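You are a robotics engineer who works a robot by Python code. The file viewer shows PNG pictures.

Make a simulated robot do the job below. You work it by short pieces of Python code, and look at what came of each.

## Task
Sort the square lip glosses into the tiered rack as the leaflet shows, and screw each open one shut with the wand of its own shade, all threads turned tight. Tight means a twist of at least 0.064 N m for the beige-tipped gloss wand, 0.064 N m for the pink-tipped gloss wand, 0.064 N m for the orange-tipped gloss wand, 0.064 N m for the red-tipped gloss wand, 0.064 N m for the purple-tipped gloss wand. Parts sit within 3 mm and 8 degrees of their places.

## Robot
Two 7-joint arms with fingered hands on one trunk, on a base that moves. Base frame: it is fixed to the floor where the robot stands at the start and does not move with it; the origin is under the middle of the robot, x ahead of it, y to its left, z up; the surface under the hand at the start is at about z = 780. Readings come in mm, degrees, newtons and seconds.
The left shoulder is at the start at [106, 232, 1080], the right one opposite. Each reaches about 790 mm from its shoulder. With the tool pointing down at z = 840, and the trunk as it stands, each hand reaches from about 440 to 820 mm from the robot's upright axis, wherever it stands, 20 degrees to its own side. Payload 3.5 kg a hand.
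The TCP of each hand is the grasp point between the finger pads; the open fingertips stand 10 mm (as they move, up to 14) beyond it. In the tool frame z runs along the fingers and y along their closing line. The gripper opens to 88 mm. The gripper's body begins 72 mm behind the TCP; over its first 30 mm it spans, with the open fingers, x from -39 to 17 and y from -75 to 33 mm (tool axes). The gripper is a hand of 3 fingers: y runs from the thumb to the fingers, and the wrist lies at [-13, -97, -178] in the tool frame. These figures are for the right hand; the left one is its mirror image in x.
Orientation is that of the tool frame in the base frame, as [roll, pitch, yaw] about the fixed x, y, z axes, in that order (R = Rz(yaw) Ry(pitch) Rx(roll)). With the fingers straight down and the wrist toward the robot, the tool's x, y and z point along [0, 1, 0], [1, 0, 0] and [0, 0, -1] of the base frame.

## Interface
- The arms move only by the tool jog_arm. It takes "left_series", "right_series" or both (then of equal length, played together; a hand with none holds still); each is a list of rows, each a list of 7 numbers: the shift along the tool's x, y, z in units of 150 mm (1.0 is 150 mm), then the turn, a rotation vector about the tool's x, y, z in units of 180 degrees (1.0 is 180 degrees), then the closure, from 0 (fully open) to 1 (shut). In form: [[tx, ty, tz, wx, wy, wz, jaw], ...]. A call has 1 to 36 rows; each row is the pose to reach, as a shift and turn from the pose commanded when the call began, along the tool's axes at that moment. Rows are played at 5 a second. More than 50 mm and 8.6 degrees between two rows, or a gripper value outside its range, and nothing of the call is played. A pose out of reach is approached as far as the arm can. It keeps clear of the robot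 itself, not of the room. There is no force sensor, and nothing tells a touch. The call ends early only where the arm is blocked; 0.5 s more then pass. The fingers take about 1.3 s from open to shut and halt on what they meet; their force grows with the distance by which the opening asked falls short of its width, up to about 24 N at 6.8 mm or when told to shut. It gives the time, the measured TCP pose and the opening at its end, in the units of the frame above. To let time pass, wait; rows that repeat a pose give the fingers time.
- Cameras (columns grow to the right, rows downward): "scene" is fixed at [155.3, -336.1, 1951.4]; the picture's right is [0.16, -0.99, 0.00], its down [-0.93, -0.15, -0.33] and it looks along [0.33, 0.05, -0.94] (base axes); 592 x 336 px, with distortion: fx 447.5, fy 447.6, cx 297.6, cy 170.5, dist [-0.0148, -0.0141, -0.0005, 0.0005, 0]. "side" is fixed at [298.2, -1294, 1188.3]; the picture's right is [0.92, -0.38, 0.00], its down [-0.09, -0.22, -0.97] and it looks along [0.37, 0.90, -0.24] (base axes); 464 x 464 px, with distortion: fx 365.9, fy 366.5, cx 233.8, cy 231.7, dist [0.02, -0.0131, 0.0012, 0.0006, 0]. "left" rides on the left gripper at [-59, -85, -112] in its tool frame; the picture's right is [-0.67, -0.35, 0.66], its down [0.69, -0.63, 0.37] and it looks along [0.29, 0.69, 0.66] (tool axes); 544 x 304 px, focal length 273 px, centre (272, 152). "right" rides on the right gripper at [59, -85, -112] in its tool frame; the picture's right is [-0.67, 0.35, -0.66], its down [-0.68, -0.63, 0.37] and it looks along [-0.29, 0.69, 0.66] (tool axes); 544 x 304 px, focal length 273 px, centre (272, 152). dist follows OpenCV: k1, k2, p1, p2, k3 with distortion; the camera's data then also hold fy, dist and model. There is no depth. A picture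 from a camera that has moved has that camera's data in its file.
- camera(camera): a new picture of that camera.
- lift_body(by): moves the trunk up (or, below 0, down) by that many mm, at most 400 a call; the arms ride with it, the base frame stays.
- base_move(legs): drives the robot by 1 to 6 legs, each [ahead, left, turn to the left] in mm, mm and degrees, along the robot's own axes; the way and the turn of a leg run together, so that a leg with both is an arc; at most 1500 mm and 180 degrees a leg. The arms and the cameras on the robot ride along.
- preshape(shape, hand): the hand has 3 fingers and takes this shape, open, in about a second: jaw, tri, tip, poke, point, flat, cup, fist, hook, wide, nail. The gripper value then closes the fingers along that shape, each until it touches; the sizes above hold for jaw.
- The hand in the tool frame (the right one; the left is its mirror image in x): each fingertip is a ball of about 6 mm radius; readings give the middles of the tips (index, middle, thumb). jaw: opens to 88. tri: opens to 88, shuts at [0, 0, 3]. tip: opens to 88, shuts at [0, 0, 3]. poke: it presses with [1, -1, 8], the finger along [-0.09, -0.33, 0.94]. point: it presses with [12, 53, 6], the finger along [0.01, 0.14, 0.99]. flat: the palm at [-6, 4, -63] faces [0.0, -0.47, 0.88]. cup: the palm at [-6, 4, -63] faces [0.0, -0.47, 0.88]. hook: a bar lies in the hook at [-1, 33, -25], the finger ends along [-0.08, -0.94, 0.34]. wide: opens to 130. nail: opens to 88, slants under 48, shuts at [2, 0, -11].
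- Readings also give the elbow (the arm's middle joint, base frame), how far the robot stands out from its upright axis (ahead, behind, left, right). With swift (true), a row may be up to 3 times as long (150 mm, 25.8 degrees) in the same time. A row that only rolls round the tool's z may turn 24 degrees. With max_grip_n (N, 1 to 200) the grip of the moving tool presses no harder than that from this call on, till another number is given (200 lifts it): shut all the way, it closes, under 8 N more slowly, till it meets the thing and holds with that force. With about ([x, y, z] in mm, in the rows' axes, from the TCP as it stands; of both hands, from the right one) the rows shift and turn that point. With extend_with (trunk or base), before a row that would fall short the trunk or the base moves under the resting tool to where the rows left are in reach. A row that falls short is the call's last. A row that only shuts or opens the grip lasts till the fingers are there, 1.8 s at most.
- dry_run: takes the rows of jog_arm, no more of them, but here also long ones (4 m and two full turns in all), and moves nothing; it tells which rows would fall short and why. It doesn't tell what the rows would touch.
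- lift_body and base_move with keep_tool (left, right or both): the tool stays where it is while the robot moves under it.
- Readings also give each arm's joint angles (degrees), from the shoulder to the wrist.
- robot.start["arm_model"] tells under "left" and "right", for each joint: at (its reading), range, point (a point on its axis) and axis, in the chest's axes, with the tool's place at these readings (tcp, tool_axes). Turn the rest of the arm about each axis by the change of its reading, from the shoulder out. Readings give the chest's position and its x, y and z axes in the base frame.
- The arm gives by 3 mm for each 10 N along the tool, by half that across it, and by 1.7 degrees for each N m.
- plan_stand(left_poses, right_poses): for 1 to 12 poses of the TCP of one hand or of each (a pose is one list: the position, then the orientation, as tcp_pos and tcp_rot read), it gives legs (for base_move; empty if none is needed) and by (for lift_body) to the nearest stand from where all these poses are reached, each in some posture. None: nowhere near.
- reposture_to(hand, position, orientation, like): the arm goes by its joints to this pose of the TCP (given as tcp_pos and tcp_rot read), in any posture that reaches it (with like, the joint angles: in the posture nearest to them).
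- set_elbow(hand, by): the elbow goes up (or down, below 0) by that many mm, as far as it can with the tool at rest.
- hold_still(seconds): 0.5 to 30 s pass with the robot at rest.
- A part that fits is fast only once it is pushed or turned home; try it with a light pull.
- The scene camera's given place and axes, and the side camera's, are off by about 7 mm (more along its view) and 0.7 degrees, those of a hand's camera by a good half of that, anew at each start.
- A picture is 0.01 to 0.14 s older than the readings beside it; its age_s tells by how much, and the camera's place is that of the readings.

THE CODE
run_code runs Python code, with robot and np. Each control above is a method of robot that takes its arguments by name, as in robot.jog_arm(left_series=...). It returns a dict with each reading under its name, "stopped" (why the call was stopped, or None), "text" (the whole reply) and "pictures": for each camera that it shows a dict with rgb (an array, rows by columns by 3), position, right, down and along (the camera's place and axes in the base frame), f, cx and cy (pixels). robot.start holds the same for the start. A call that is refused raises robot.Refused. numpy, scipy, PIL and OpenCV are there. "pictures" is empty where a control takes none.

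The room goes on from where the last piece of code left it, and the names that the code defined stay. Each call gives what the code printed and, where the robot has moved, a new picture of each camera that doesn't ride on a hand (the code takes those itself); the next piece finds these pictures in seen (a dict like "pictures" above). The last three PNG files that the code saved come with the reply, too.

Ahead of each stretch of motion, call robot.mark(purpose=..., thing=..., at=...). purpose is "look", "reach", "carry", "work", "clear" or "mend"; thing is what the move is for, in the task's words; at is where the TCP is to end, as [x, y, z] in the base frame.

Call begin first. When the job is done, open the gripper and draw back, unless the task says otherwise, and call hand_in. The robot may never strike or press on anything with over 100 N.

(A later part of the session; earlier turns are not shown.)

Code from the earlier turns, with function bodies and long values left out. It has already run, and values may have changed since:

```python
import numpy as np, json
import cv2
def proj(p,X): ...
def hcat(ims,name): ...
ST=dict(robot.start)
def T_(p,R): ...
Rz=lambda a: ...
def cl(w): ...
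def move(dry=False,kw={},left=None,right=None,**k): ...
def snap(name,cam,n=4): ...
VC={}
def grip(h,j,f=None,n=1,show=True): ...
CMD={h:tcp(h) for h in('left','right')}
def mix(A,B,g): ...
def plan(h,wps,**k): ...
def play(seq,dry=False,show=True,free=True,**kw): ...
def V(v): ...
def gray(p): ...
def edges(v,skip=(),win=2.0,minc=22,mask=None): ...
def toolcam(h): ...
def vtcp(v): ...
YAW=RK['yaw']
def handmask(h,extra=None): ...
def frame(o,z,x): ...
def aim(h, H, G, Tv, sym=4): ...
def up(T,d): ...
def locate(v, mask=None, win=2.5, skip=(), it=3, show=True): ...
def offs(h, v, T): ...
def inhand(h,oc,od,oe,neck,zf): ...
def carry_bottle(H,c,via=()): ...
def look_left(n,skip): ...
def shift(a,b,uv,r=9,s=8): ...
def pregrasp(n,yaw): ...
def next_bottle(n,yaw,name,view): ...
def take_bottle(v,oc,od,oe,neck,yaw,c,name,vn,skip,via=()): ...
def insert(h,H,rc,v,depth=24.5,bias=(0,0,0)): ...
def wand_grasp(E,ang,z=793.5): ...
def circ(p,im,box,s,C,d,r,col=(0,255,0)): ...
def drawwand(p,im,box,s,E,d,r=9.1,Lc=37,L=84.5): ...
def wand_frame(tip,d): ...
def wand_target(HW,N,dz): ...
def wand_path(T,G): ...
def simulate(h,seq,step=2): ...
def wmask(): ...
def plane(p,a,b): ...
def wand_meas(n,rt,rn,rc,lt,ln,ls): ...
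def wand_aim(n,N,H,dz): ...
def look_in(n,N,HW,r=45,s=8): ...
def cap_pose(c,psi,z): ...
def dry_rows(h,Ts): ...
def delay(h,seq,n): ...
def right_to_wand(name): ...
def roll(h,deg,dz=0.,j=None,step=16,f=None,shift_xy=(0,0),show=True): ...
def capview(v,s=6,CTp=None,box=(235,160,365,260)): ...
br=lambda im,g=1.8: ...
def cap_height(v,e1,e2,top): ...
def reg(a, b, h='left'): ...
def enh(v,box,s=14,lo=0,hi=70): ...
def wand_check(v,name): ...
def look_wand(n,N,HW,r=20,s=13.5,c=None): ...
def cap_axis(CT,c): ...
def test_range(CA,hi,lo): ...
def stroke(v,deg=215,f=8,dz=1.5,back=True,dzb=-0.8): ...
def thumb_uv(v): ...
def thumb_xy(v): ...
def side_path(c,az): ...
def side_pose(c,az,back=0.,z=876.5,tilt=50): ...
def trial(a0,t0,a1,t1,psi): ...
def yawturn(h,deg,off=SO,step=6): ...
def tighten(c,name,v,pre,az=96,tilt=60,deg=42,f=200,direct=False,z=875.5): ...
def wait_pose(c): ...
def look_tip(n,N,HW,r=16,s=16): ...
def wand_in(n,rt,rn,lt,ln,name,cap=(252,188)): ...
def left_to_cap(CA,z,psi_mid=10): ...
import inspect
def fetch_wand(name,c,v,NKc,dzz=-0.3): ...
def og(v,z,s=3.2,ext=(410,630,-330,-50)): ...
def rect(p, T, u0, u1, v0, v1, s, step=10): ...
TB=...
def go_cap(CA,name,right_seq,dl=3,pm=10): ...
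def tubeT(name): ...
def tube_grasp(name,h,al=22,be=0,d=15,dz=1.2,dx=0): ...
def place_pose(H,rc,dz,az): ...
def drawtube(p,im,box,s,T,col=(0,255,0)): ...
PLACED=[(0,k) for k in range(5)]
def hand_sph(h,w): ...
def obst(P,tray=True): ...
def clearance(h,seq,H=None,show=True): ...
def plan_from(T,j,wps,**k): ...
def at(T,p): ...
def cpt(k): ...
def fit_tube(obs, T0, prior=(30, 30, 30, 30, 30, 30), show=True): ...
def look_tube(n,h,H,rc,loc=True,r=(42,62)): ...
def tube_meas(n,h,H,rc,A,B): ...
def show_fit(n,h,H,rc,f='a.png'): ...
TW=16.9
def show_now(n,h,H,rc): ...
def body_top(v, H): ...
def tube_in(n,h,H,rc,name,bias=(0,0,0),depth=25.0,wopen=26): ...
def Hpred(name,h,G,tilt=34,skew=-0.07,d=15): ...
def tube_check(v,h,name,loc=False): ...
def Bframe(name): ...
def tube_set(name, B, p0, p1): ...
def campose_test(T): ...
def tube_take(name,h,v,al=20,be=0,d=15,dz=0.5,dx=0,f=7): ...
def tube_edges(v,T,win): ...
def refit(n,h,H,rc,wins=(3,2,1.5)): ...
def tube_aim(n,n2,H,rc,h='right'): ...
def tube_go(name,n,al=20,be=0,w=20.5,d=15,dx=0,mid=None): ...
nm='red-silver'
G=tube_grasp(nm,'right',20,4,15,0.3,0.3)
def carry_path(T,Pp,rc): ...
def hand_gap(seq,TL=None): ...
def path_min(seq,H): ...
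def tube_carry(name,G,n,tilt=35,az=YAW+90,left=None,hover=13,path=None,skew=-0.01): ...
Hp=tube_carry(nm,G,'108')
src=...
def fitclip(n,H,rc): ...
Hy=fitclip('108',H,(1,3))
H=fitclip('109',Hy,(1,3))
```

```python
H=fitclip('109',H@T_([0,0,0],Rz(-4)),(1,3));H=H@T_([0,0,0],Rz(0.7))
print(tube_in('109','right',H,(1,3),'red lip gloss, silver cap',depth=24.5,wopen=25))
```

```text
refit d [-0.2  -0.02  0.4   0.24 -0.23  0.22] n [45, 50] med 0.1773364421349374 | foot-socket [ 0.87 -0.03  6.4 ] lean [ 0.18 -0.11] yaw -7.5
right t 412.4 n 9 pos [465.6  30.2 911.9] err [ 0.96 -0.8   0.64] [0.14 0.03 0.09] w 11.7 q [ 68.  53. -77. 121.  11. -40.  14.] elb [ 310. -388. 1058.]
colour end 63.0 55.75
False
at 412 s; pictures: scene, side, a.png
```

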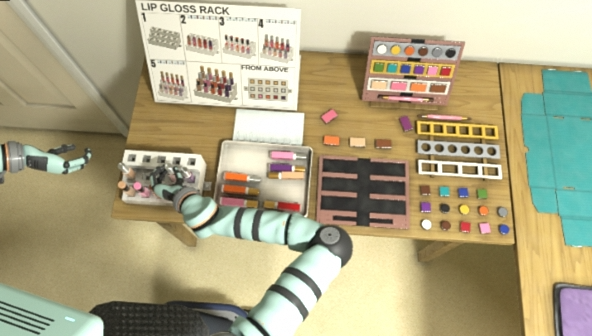

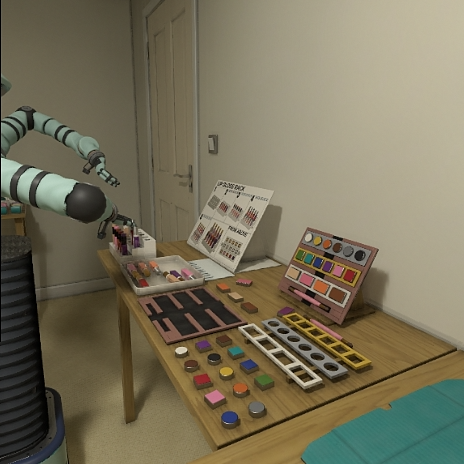

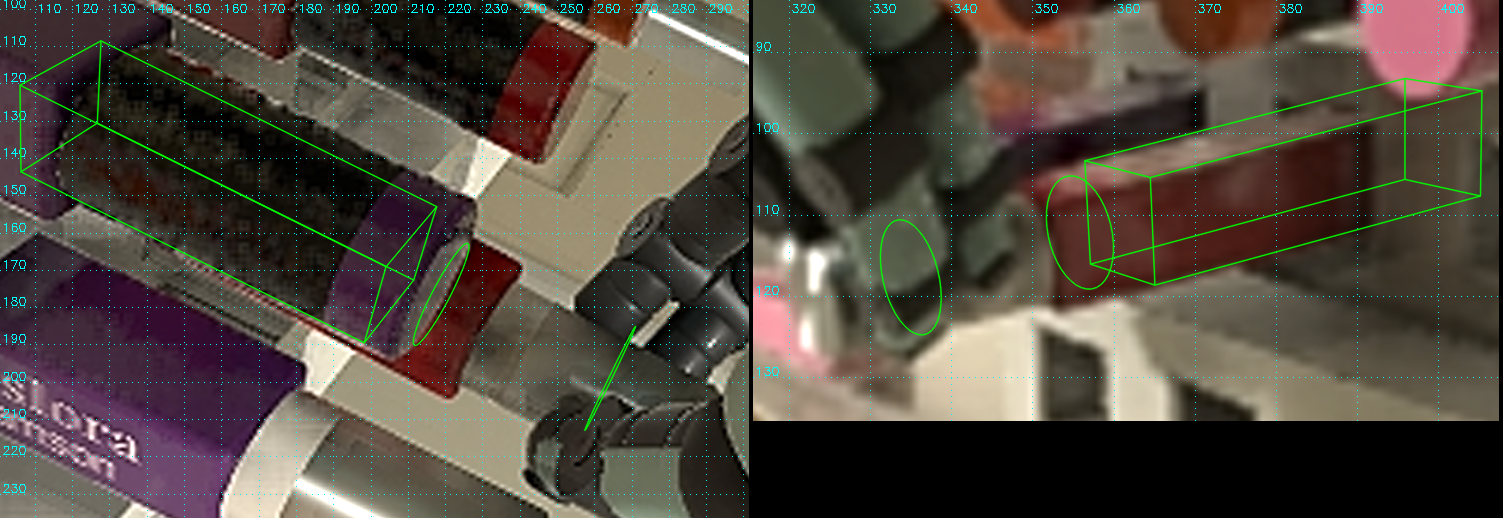

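```python
def body_top(v,H):
    p=V(v);T=vtcp(v)@H;zs=np.arange(76,56,-.25);o=np.linalg.inv(T)@np.append(p['position'],1);n=o[:2]/np.linalg.norm(o[:2]);t=np.array([-n[1],n[0]]);pr=[]
    zs=zs[zs<=70]
    for k in(-4,-2,0,2,4):
        xy=n*7.5+t*k;uv=proj(p,np.array([[*xy,z] for z in zs])@T[:3,:3].T+T[:3,3]).astype(np.float32)
        c=cv2.remap(p['rgb'].astype(np.float32),uv[None,:,0],uv[None,:,1],cv2.INTER_LINEAR)[0];pr.append(c/c.sum(1,keepdims=True))
    c=np.mean(pr,0);d=np.linalg.norm(c-c[:6].mean(0),axis=1);i=np.argmax(d>max(0.035,0.4*np.percentile(d,85)));return zs[i]
print([body_top(v,H) for v in('R109','R109b')])
def tube_finish(n,H,rc,name,dz=15.5,wopen=25,h='right'):
    move(**{h:[up(CMD[h],-dz)]},vmax=8,v0=5,v1=3,kw=dict(free=False))
    v=h[0].upper()+n;snap(v+'c',h);print('colour end',body_top(v+'c',H))
    robot.mark(purpose='clear',thing=name,at=up(CMD[h],40)[:3,3].tolist())
    grip(h,cl(wopen));PLACED.append(rc);show_now(n+'d',h,H,rc)
tube_finish('109',H,(1,3),'red lip gloss, silver cap')
```

```text
[np.float64(63.0), np.float64(62.75)]
right t 413.3 n 3 pos [464.9  30.6 895.4] err [ 0.26 -0.4  -0.36] [0.14 0.03 0.09] w 11.7 q [ 66.  52. -77. 120.   8. -39.  14.] elb [ 302. -383. 1043.]
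colour end 64.75
right w 21.2 [[5.7, 18.5, 4.0], [-10.3, 18.5, 3.2], [0.0, -19.4, 3.3]] [465.1  30.6 895.2] None
at 415 s; pictures: scene, side, a.png
```

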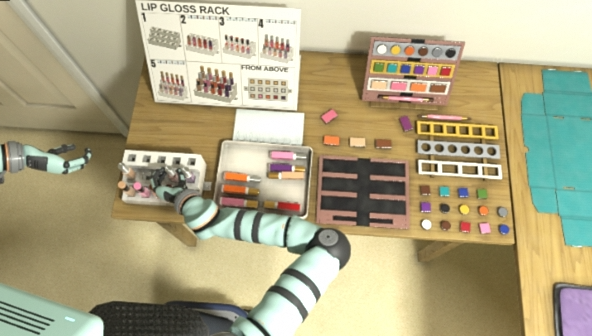

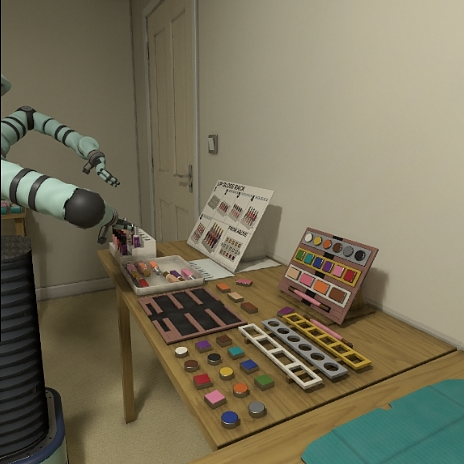

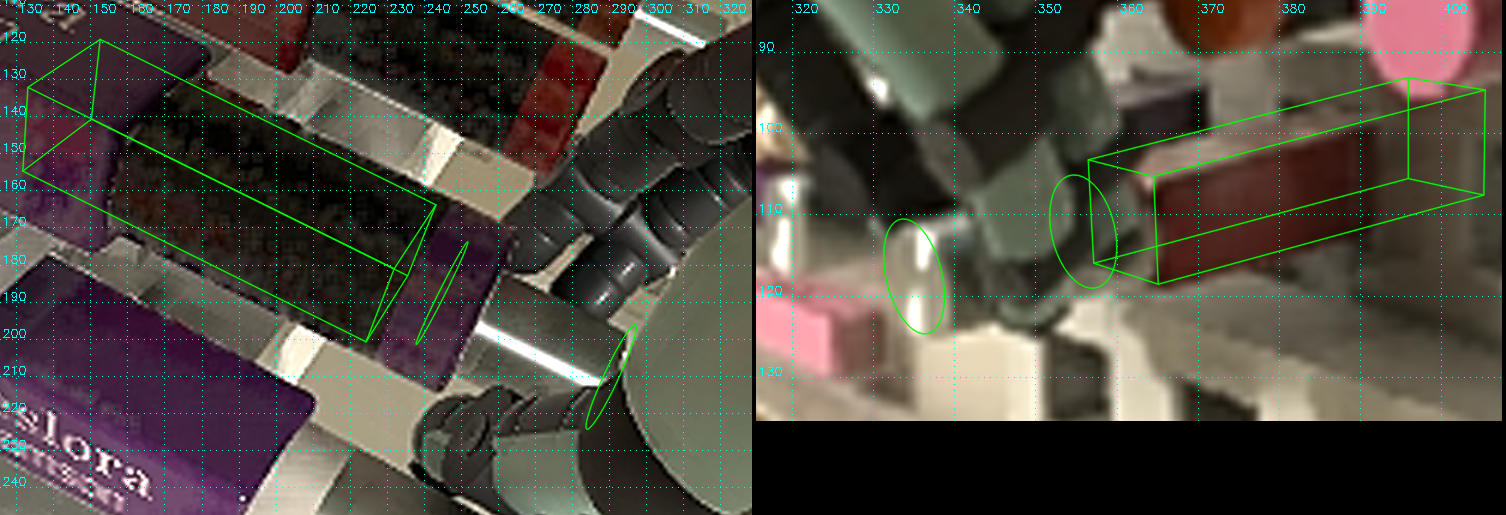

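```python
def hand_min(seq,h='right'):
    m=1e9
    for T,j in seq:
        S=hand_sph(h,17 if j>.95 else 88*(1-j));P=S[:,:3]@T[:3,:3].T+T[:3,3];D=obst(P,False);m=min(m,min((D[k]-S[:,3]).min() for k in D))
    return m
def tube_go(name,n,al=20,be=0,w=20.5,d=15,dx=0,mid=None,left=None):
    G=tube_grasp(name,'right',al,be,d,.5,dx);T=CMD['right'];a=T[:3,3];b=G[:3,3]
    A=up(T@T_([0,0,-8],np.eye(3)),34)
    ws=[A]+(mid or [at(mix(T,G,.3),[a[0]*.8+b[0]*.2-5,min(a[1]-40,-50),a[2]+58])])+[(at(mix(T,G,.9),[b[0]*.9+a[0]*.1,b[1]*.92+a[1]*.08,890]),cl(w)),up(G,48),up(G,24)]
    s=plan('right',ws,v0=14,blend=14);clearance('right',s);print(hand_min(s[:2]),hand_min(s[2:]));assert hand_min(s[:2])>2 and hand_min(s[2:])>10
    seq={'right':s};sd={'right':s+[(G,cl(w))]}
    if left is not None: seq['left']=sd['left']=plan('left',left,vmax=20)
    assert 'every row' in play(sd,dry=True)['text']
    c,m=name.split('-');robot.mark(purpose='reach',thing=f'{c} lip gloss, {m} cap',at=G[:3,3].tolist())
    play(seq);tube_check('R'+n,'right',name)
nm='orange-silver';tube_go(nm,'110',be=-2,w=21)
```

```text
0:cap13/7 4 | 1:cap13/7 15 | 2:cap13/7 20 | 3:cap14/7 26 | 4:cap14/7 30 | 5:cap14/7 37 | 6:cap14/7 40 | 7:cap14/7 43 | 8:cap14/7 49 | 9:cap14/9 58 | 10:cap14/9 68 | 11:cap14/9 80 | 12:tray/0 91 | 13:tray/0 85 | 14:tray/0 80 | 15:tray/15 70 | 16:tray/15 49 | 17:tray/15 30 | 18:tray/15 12 | 19:tray/15 2
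3.6600784017967536 19.75695132783797
21 rows; every row is in reach
right fingertips at the last pose, as now bent (base frame): [[532.0, -162.0, 793.0], [533.0, -176.0, 788.0], [496.0, -169.0, 794.0]]
right t 419.2 n 20 pos [ 514.7 -169.7  819. ] err [ 0.82 -0.84 -0.99] [-0.19 -0.03  0.1 ] w 19.9 q [ 49.  66. -54. 107.  62. -55.  85.] elb [ 242. -463. 1042.]
at 419 s; pictures: scene, side, a.png
```

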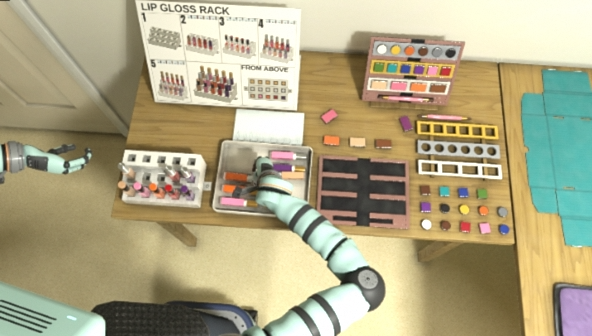

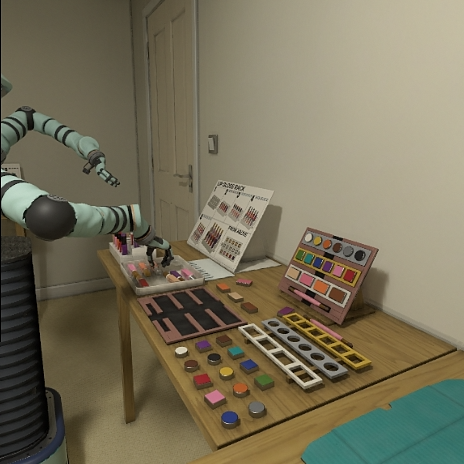

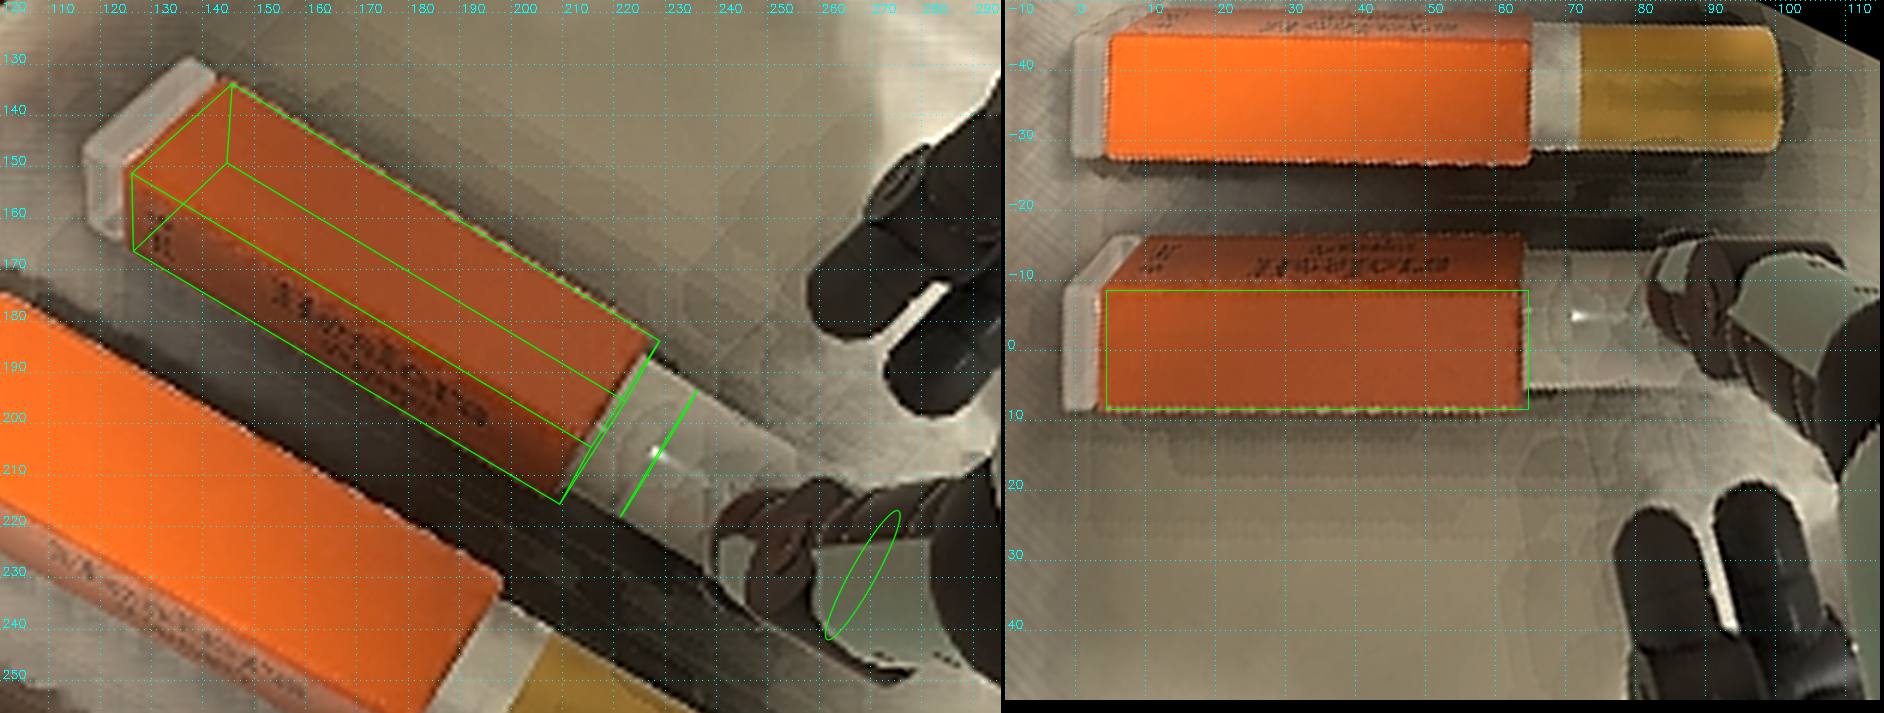

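```python
_Hp0=Hpred
def Hpred(name,h,G,tilt=31,skew=0.02,d=15): return _Hp0(name,h,G,tilt,skew,d)@T_([0,0,0],Rz(ROLL))
ROLL=-6.5
B=Bframe(nm);tube_set(nm,B,(3.5,-0.1),(63.7,-0.1));tube_set('orange-gold',B,(4.8,-36.3),(65,-35.3))
def grip_ok(v,G):
    ft=np.array(ST['right_fingertips']);return 9<ST['right_grip_width']<18 and abs(ft[0,1]-ft[1,1])<4 and np.linalg.norm(vtcp(v+'g')[:3,3]-G[:3,3])<3.2
G=tube_take(nm,'right','R110',be=-1,dz=0.5)
if grip_ok('R110',G): Hp=tube_carry(nm,G,'111',tilt=31,skew=0.02)
```

```text
orange-silver (np.float64(514.2137901379449), np.float64(-184.71129437373654), np.float64(2.714475223143356)) -> [ 514.06 -183.62] 2.7144752231433293 len 60.20000000000001
orange-gold (476.5, -186.3, 4.8) -> [ 479.57 -186.55] 3.6661448313219234 len 60.20830507496453
right t 420.2 n 3 pos [ 514.  -166.1  798.9] err [0.08 0.22 2.34] [-0.23 -0.24  0.05] w 20.0 q [ 47.  64. -54. 106.  57. -53.  85.] elb [ 239. -456. 1025.]
right w 12.7 [[5.1, 11.6, 4.4], [-10.6, 12.2, 3.3], [0.8, -14.3, 3.0]] [ 513.8 -166.2  797.2] None
off target [ 0.74  1.71 -0.13]
0:tray/15 -6 [tray -21] | 1:tray/15 20 [tray 1] | 2:tray/15 41 [tray 16] | 3:tray/0 61 [tray 29] | 4:tray/0 78 [tier2 37] | 5:tray/0 96 [tier2 37] | 6:cap14/8 106 [tier2 38] | 7:cap14/9 99 [tier2 36] | 8:cap14/9 92 [tier2 35] | 9:cap14/9 87 [tier2 34] | 10:cap14/9 83 [tier2 34] | 11:cap14/9 80 [cap14 34] | 12:cap14/8 78 [cap14 34] | 13:cap14/8 77 [cap14 35] | 14:cap14/8 77 [cap14 36] | 15:cap14/7 64 [cap14 16] | 16:cap13/7 61 [cap14 17] | 17:cap13/7 60 [cap13 19] | 18:cap13/0 56 [cap13 17] | 19:cap13/0 47 [tier2 20] | 20:cap13/0 32 [tier2 12] | 21:cap13/0 24 [tier2 13]
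0:cap13/2 8 | 1:cap13/1 4
hand gap 71.13774116416695 tube gap 16.322528662031363
23 rows; every row is in reach
right fingertips at the last pose, as now bent (base frame): [[459.0, 86.0, 892.0], [466.0, 87.0, 905.0], [465.0, 61.0, 896.0]]
right t 426.9 n 22 pos [461.2  74.5 938.2] err [1.66 0.67 2.51] [-0.08 -0.23 -0.08] w 11.1 q [ 72.  44. -72. 120.  28. -55.  13.] elb [ 332. -338. 1056.]
few edges 3
L111 edges 10 rms 0.3 d [0.   0.06 0.01] [ 0.14 -0.02  0.01] tcp [ 437.95  195.62 1039.74]
[[4.7, 11.4, 3.7], [-8.7, 12.1, 2.8], [0.8, -13.0, 3.0]]
at 427 s; pictures: scene, side, b.png, a.png
```

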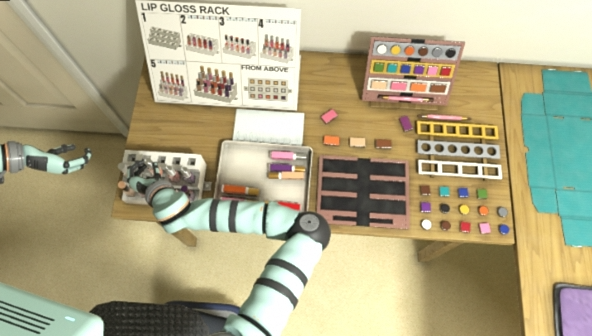

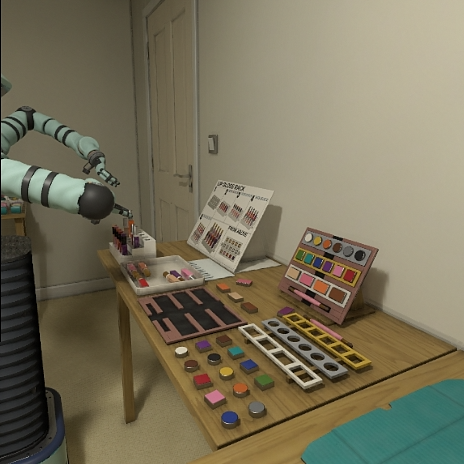

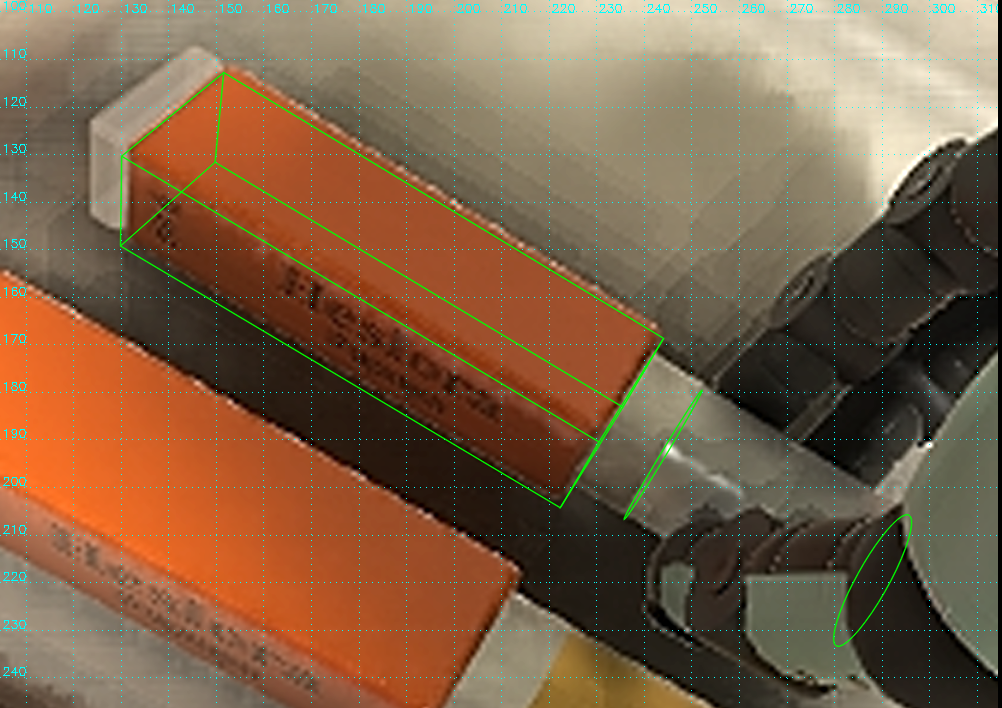

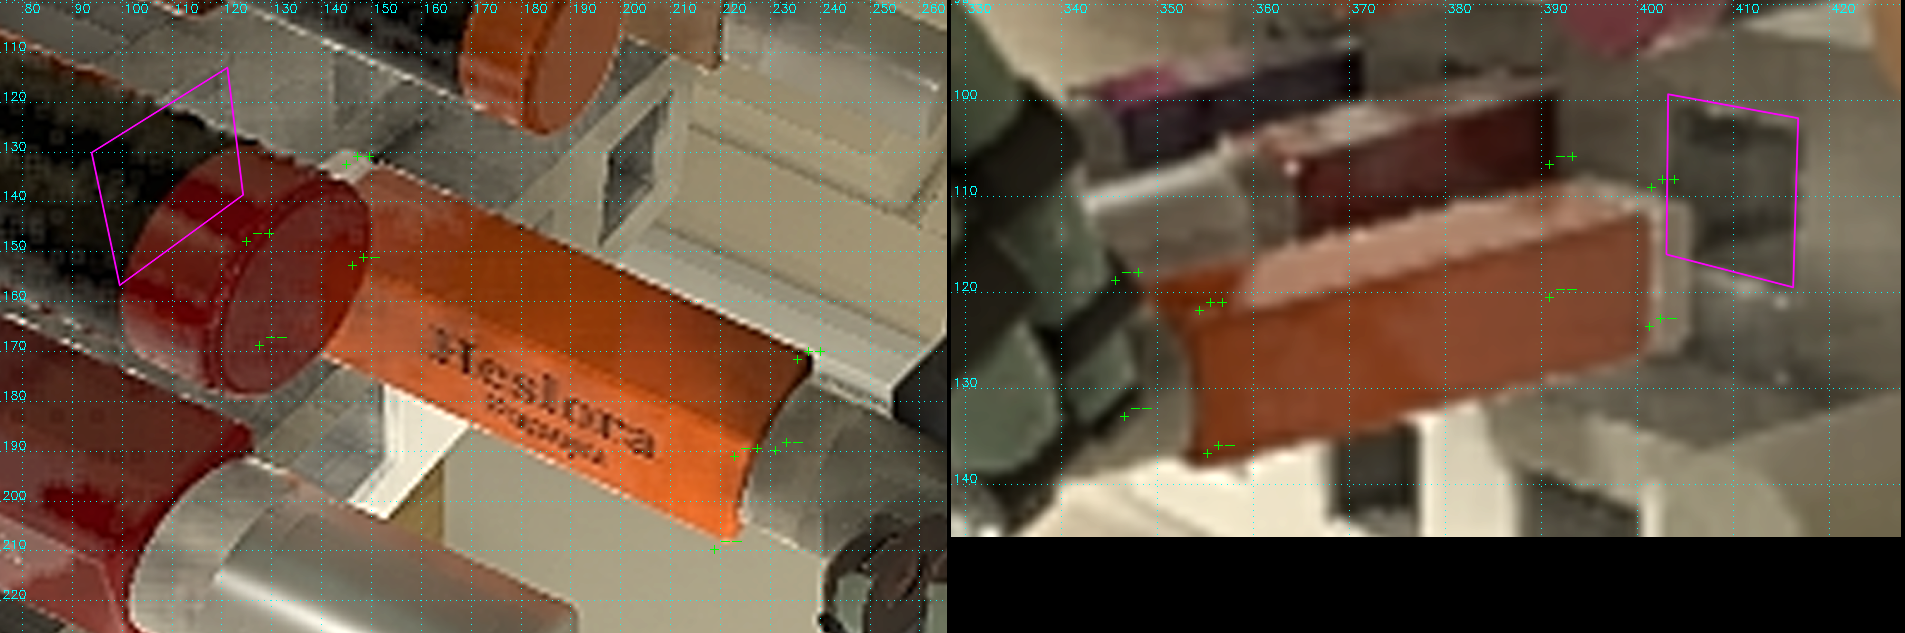

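```python
rc=(1,2)
H=tube_meas('111','right',Hp,rc,{'++2':(238.3,171.3),'--2':(223,208.3),'++1':(150,132.5)},{'+-2':(353.8,138),'++1':(401.3,111.3),'+-1':(401.3,126.3),'-+1':(392.5,108.5),'++2':(353,122.5)})
H=refit('111','right',H,rc,wins=(2,1.5));show_fit('111','right',H,rc,'b.png')
H=tube_aim('111','112',H,rc)
```

```text
d [ 0.85  0.65  1.63 -1.59 -1.36  0.45] res [ 0.6 -0.2 -0.4  0.7  0.3  0.6  0.5 -0.5  0.7 -0.2  0.3 -0.5 -0.9  0.2  0.7 -0.2] [(1, 1, 2), (-1, -1, 2), (1, 1, 1), (1, -1, 2), (1, 1, 1), (1, -1, 1), (-1, 1, 1), (1, 1, 2)]
foot-socket [ 4.43  2.1  15.37] lean [-1.77 -1.17] yaw 0.5120781368567293 | grip pt [-3.26 -0.35  3.66] dir [-0.84 -0.   -0.54] tilt 32.70507643450131
refit d [ 1.24 -1.02 -0.14  1.06  0.76 -1.52] n [45, 50] med 0.21209748551483035 | foot-socket [ 3.83  2.21 15.24] lean [-0.7  -0.41] yaw -1.0
right t 427.7 n 2 pos [459.1  70.5 925.5] err [ 1.73 -1.55 -0.17] [ 0.22  0.05 -0.18] w 10.6 q [ 71.  45. -72. 120.  27. -53.  12.] elb [ 329. -344. 1047.]
few edges 1
L112 edges 13 rms 0.52 d [-0.    0.07 -0.02] [ 0.2  -0.06 -0.09] tcp [ 438.    195.74 1039.74]
[[4.7, 11.4, 3.7], [-8.7, 12.1, 2.8], [0.8, -13.0, 3.0]]
refit d [ 0.03  0.31  0.4  -0.62 -0.06  0.61] n [46, 48] med 0.24168684746335642 | foot-socket [ 0.44 -0.47  3.43] lean [-0.34 -0.46] yaw 0.3
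at 428 s; pictures: scene, side, b.png, a.png
```

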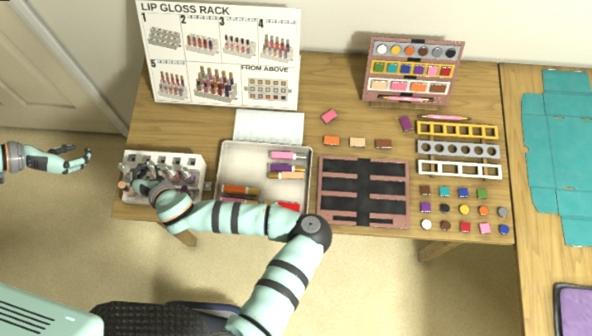

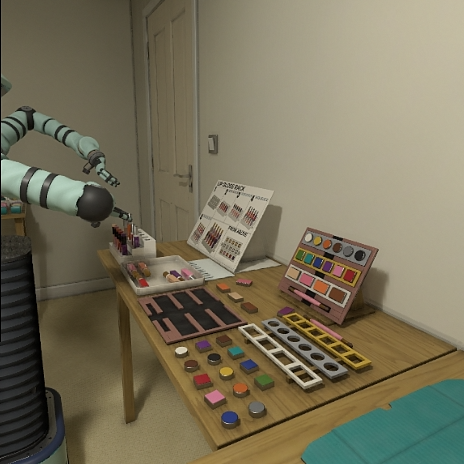

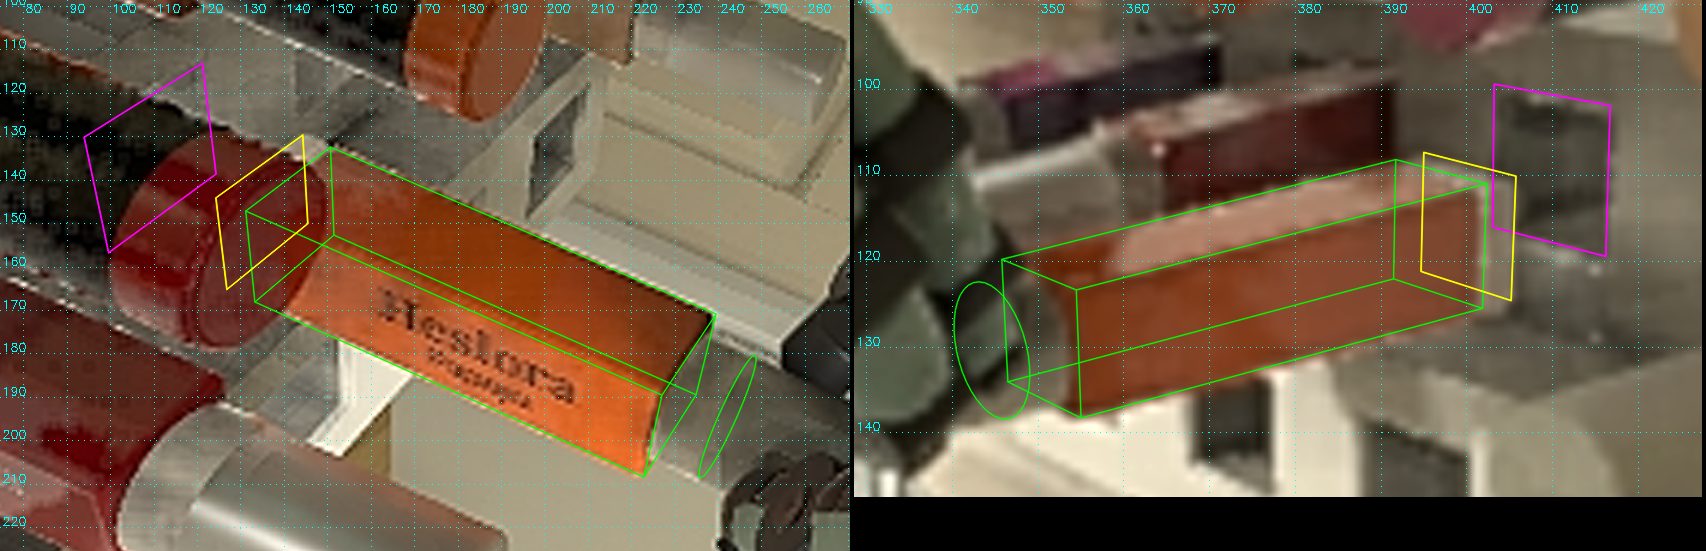

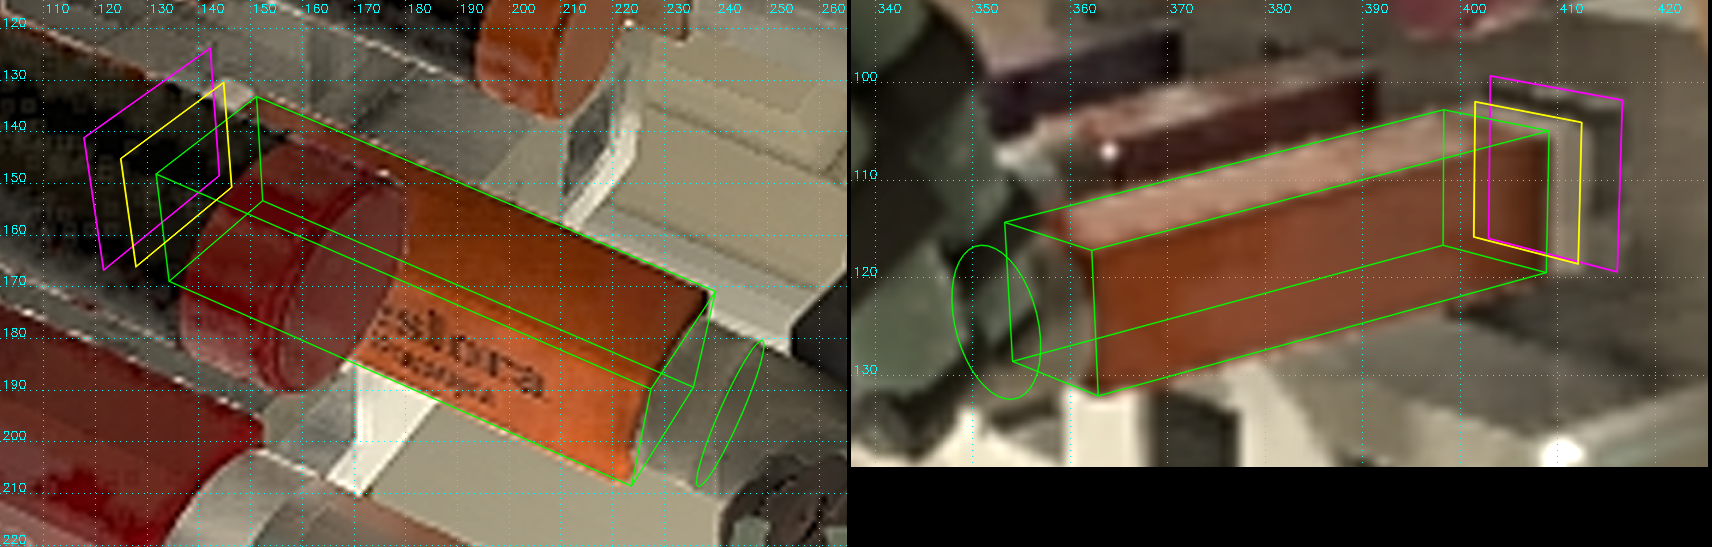

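```python
print(tube_in('112','right',H,rc,'orange lip gloss, silver cap',depth=24.5,wopen=25))
```

```text
right t 428.7 n 3 pos [459.1  72.8 912.6] err [ 1.78 -0.44 -0.69] [ 0.02 -0.28  0.15] w 10.6 q [ 70.  43. -73. 118.  26. -53.  12.] elb [ 330. -341. 1041.]
colour end 64.0 64.25
right t 429.8 n 3 pos [457.8  73.2 897.2] err [ 0.48 -0.04 -0.59] [ 0.05 -0.17  0.24] w 10.6 q [ 69.  43. -74. 117.  22. -51.  13.] elb [ 323. -338. 1033.]
colour end 67.75
right w 21.6 [[5.4, 18.9, 4.6], [-8.1, 18.1, 4.8], [-0.4, -19.7, 3.5]] [457.7  73.1 897.4] None
True
at 431 s; pictures: scene, side, a.png
```

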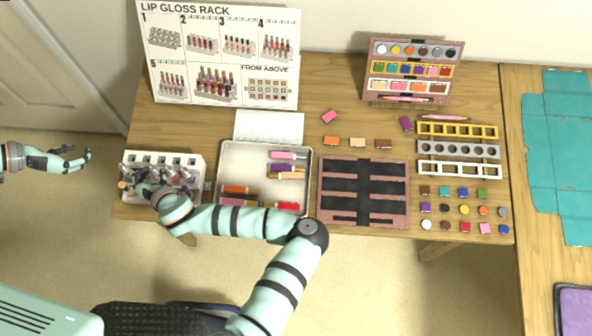

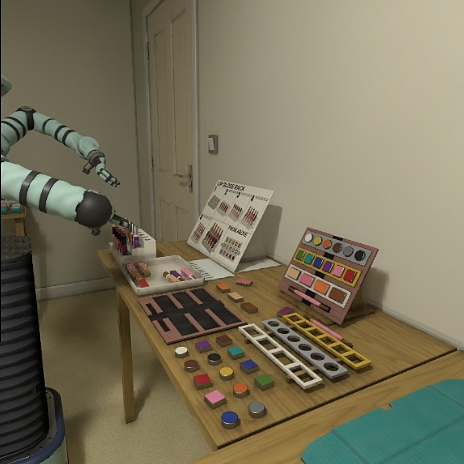

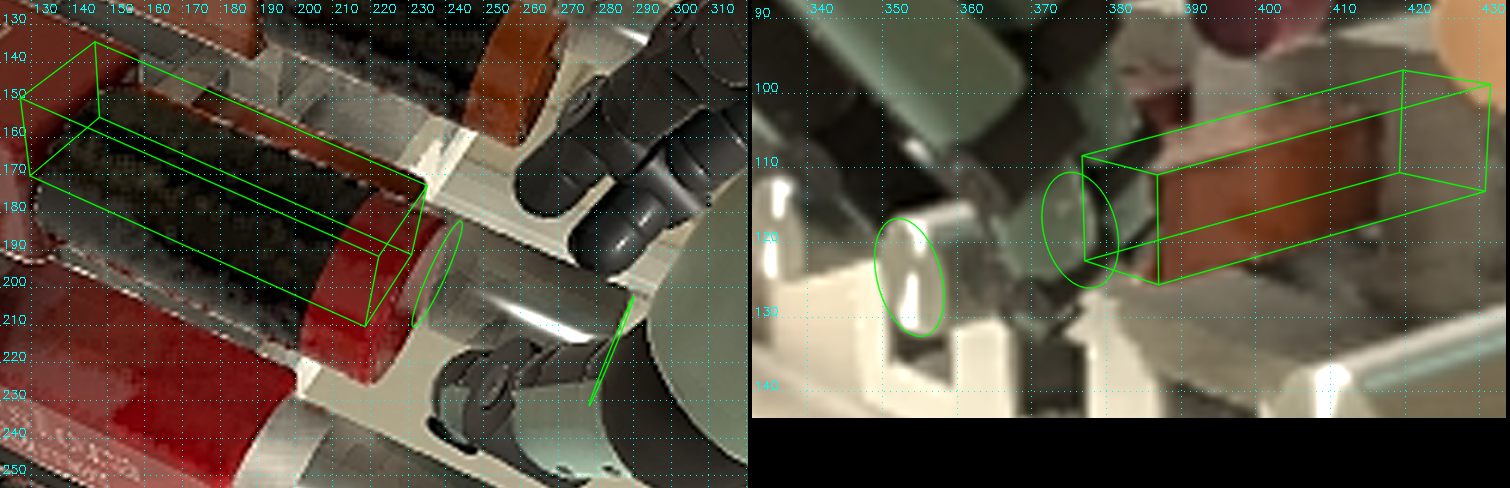

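```python
x,y,a,s,rc=TB['pink-silver'];TB['pink-silver']=(x+2.8,y+2.3,a,s,rc)
x,y,a,s,rc=TB['purple-gold'];TB['purple-gold']=(x+2.8,y+2.3,a,s,rc)
nm='pink-silver';tube_go(nm,'113',al=17,be=5,w=21,dx=-7)
p=V('R113');B=Bframe(nm);Br=B.copy();Br[2,3]=805
hcat([rect(p,B,-10,125,-95,45,6.5,10),rect(p,Br,-10,125,-95,45,6.5,10)],'b.png')
```

```text
0:cap12/0 6 | 1:cap12/7 17 | 2:cap12/7 24 | 3:cap14/0 26 | 4:cap14/7 33 | 5:cap14/7 41 | 6:cap14/7 52 | 7:cap14/9 69 | 8:cap14/9 91 | 9:tray/0 107 | 10:tray/0 100 | 11:tray/0 92 | 12:tray/0 86 | 13:tray/0 79 | 14:tray/0 70 | 15:tray/0 50 | 16:tray/15 31 | 17:tray/15 14 | 18:tray/15 4
5.8819948895405405 24.29524818211778
20 rows; every row is in reach
right fingertips at the last pose, as now bent (base frame): [[612.0, -272.0, 795.0], [613.0, -286.0, 791.0], [574.0, -282.0, 791.0]]
right t 436.1 n 19 pos [ 592.5 -282.1  820. ] err [-0.98 -2.17  0.03] [-0.42 -0.13  0.15] w 19.6 q [ 52.  71. -57.  85.  81. -33.  43.] elb [ 237. -472. 1067.]
at 436 s; pictures: scene, side, a.png, b.png
```

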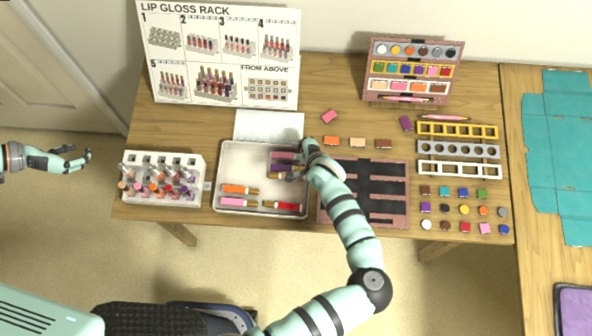

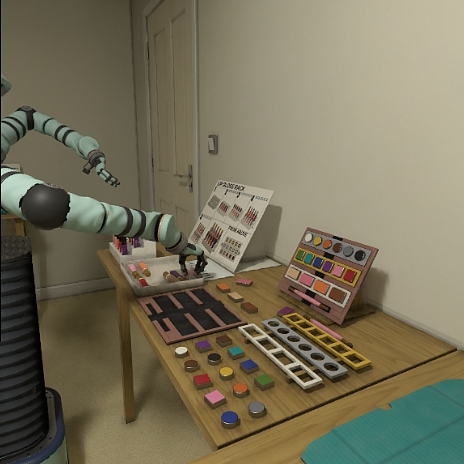

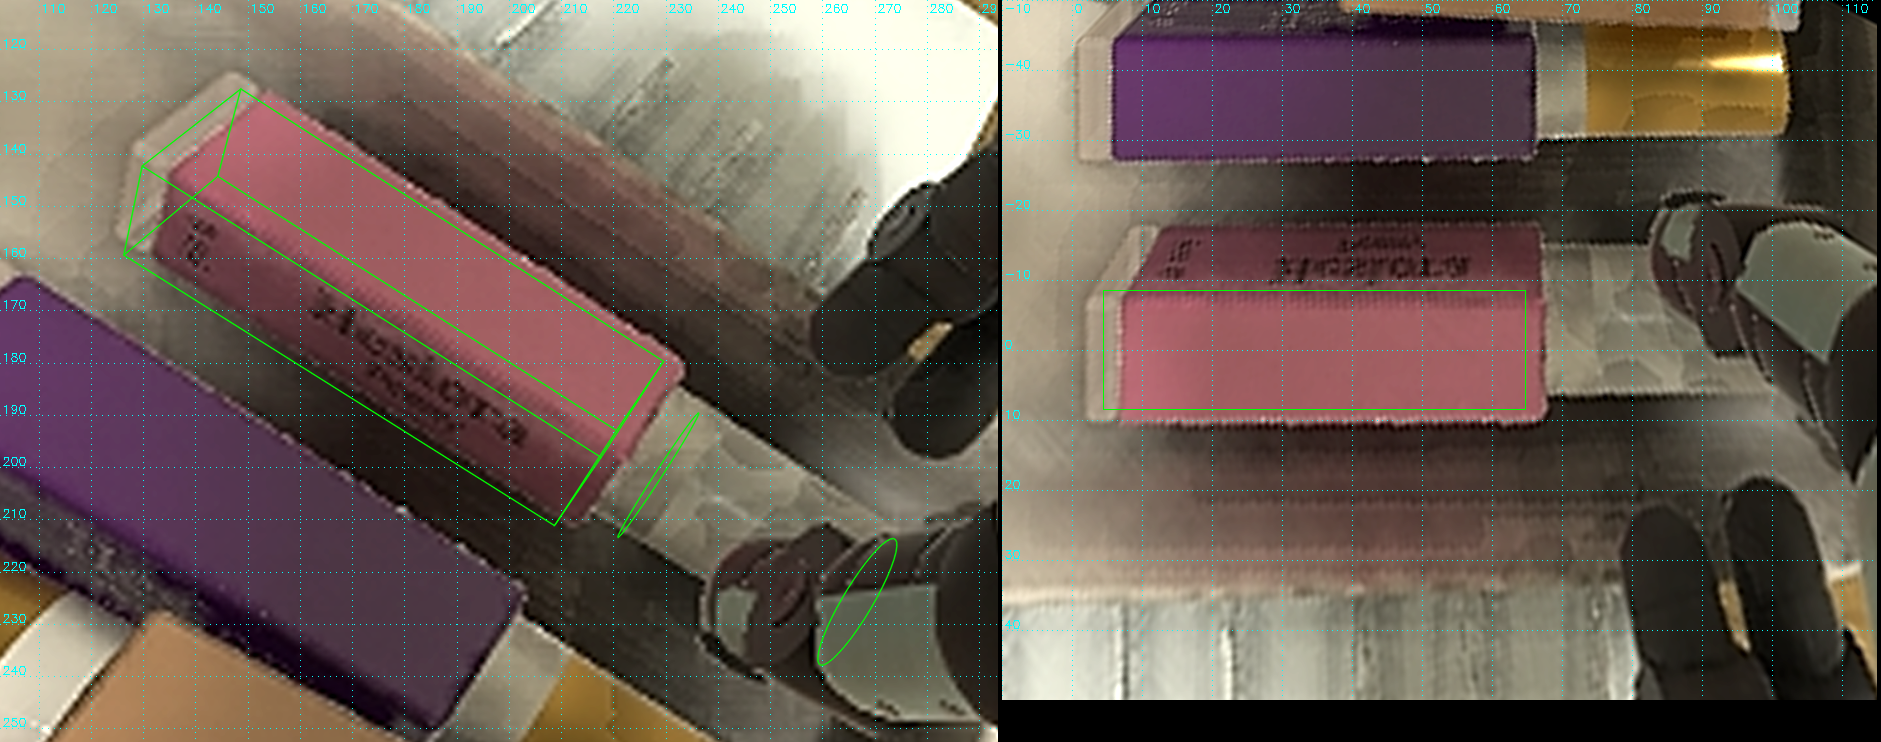

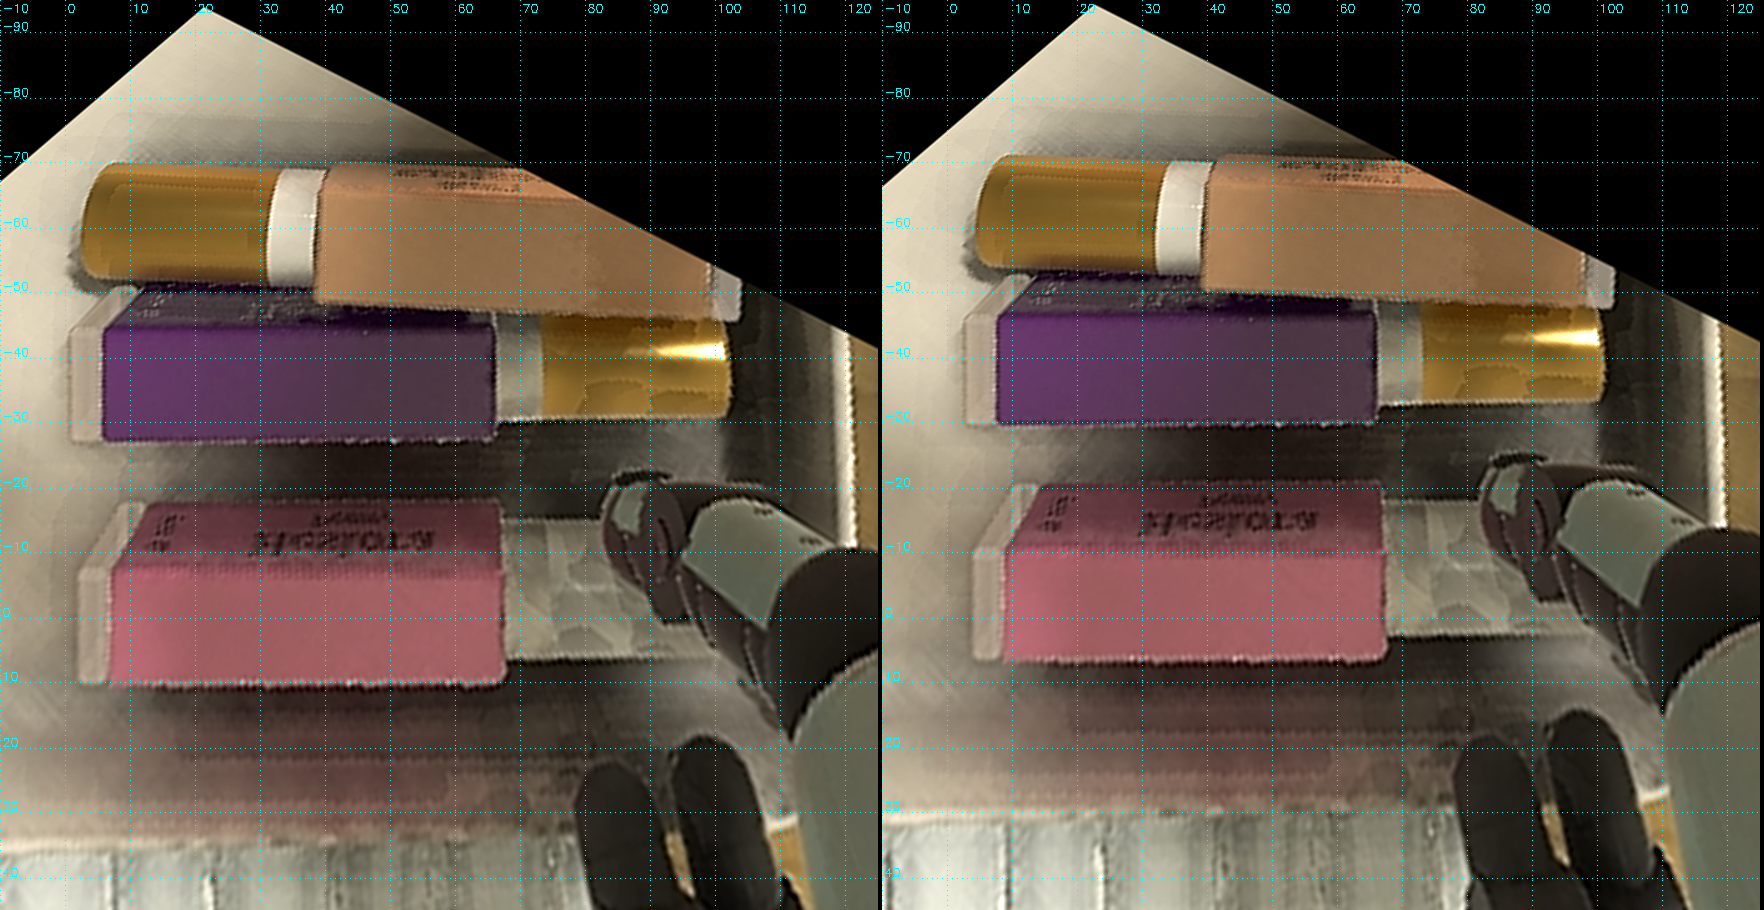

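```python
tube_set(nm,B,(7.2,1.2),(67.5,1.5));tube_set('purple-gold',B,(5.8,-36),(66.2,-36));tube_set('beige-gold',B,(99,-55),(38.7,-57.2))
Gs=[offs('right','R113',tube_grasp(nm,'right',17,5,15,dz,dx)) for dz,dx in((17,-6.5),(10.2,-6.5),(9.2,-11),(7.5,-19.5))]
robot.mark(purpose='work',thing='pink lip gloss, silver cap',at=Gs[-1][:3,3].tolist())
move(right=Gs,vmax=6,v0=6,v1=3,blend=1,kw=dict(free=False));print(ST['right_fingertips'])
tube_check('R114','right',nm)
T=vtcp('R114');ft=np.array(ST['right_fingertips']);Tt=np.linalg.inv(Bframe(nm));print((ft@T[:3,:3].T+T[:3,3])@Tt[:3,:3].T+Tt[:3,3]+[0,0,8.6])
p=V('R114');B=Bframe(nm);hcat([rect(p,B,-10,125,-95,45,6.5,10)],'b.png')
```

```text
pink-silver (602.1999999999999, -295.09999999999997, 6.3) -> [ 604.17 -297.6 ] 6.585051277583814 len 60.30074626403892
purple-gold (560.0, -298.0, 3.3) -> [ 566.57 -300.44] 6.299999999999931 len 60.40000000000002
beige-gold (np.float64(520.5330991036074), np.float64(-199.84457511962017), np.float64(4.272659638983756)) -> [ 533.1  -202.65] 8.389466514846141 len 60.34011932371361
right t 437.5 n 5 pos [ 582.2 -280.9  803.2] err [0.51 1.71 0.75] [ 0.11  0.13 -0.24] w 19.3 q [ 49.  71. -57.  86.  78. -31.  44.] elb [ 232. -475. 1061.]
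[[5.2, 17.7, 3.4], [-9.8, 16.5, 4.8], [-0.9, -17.8, 3.0]]
[[ 77.79  -3.71   9.98]
 [ 91.69  -4.49   4.1 ]
 [ 83.51 -38.99   5.43]]
at 438 s; pictures: scene, side, a.png, b.png
```

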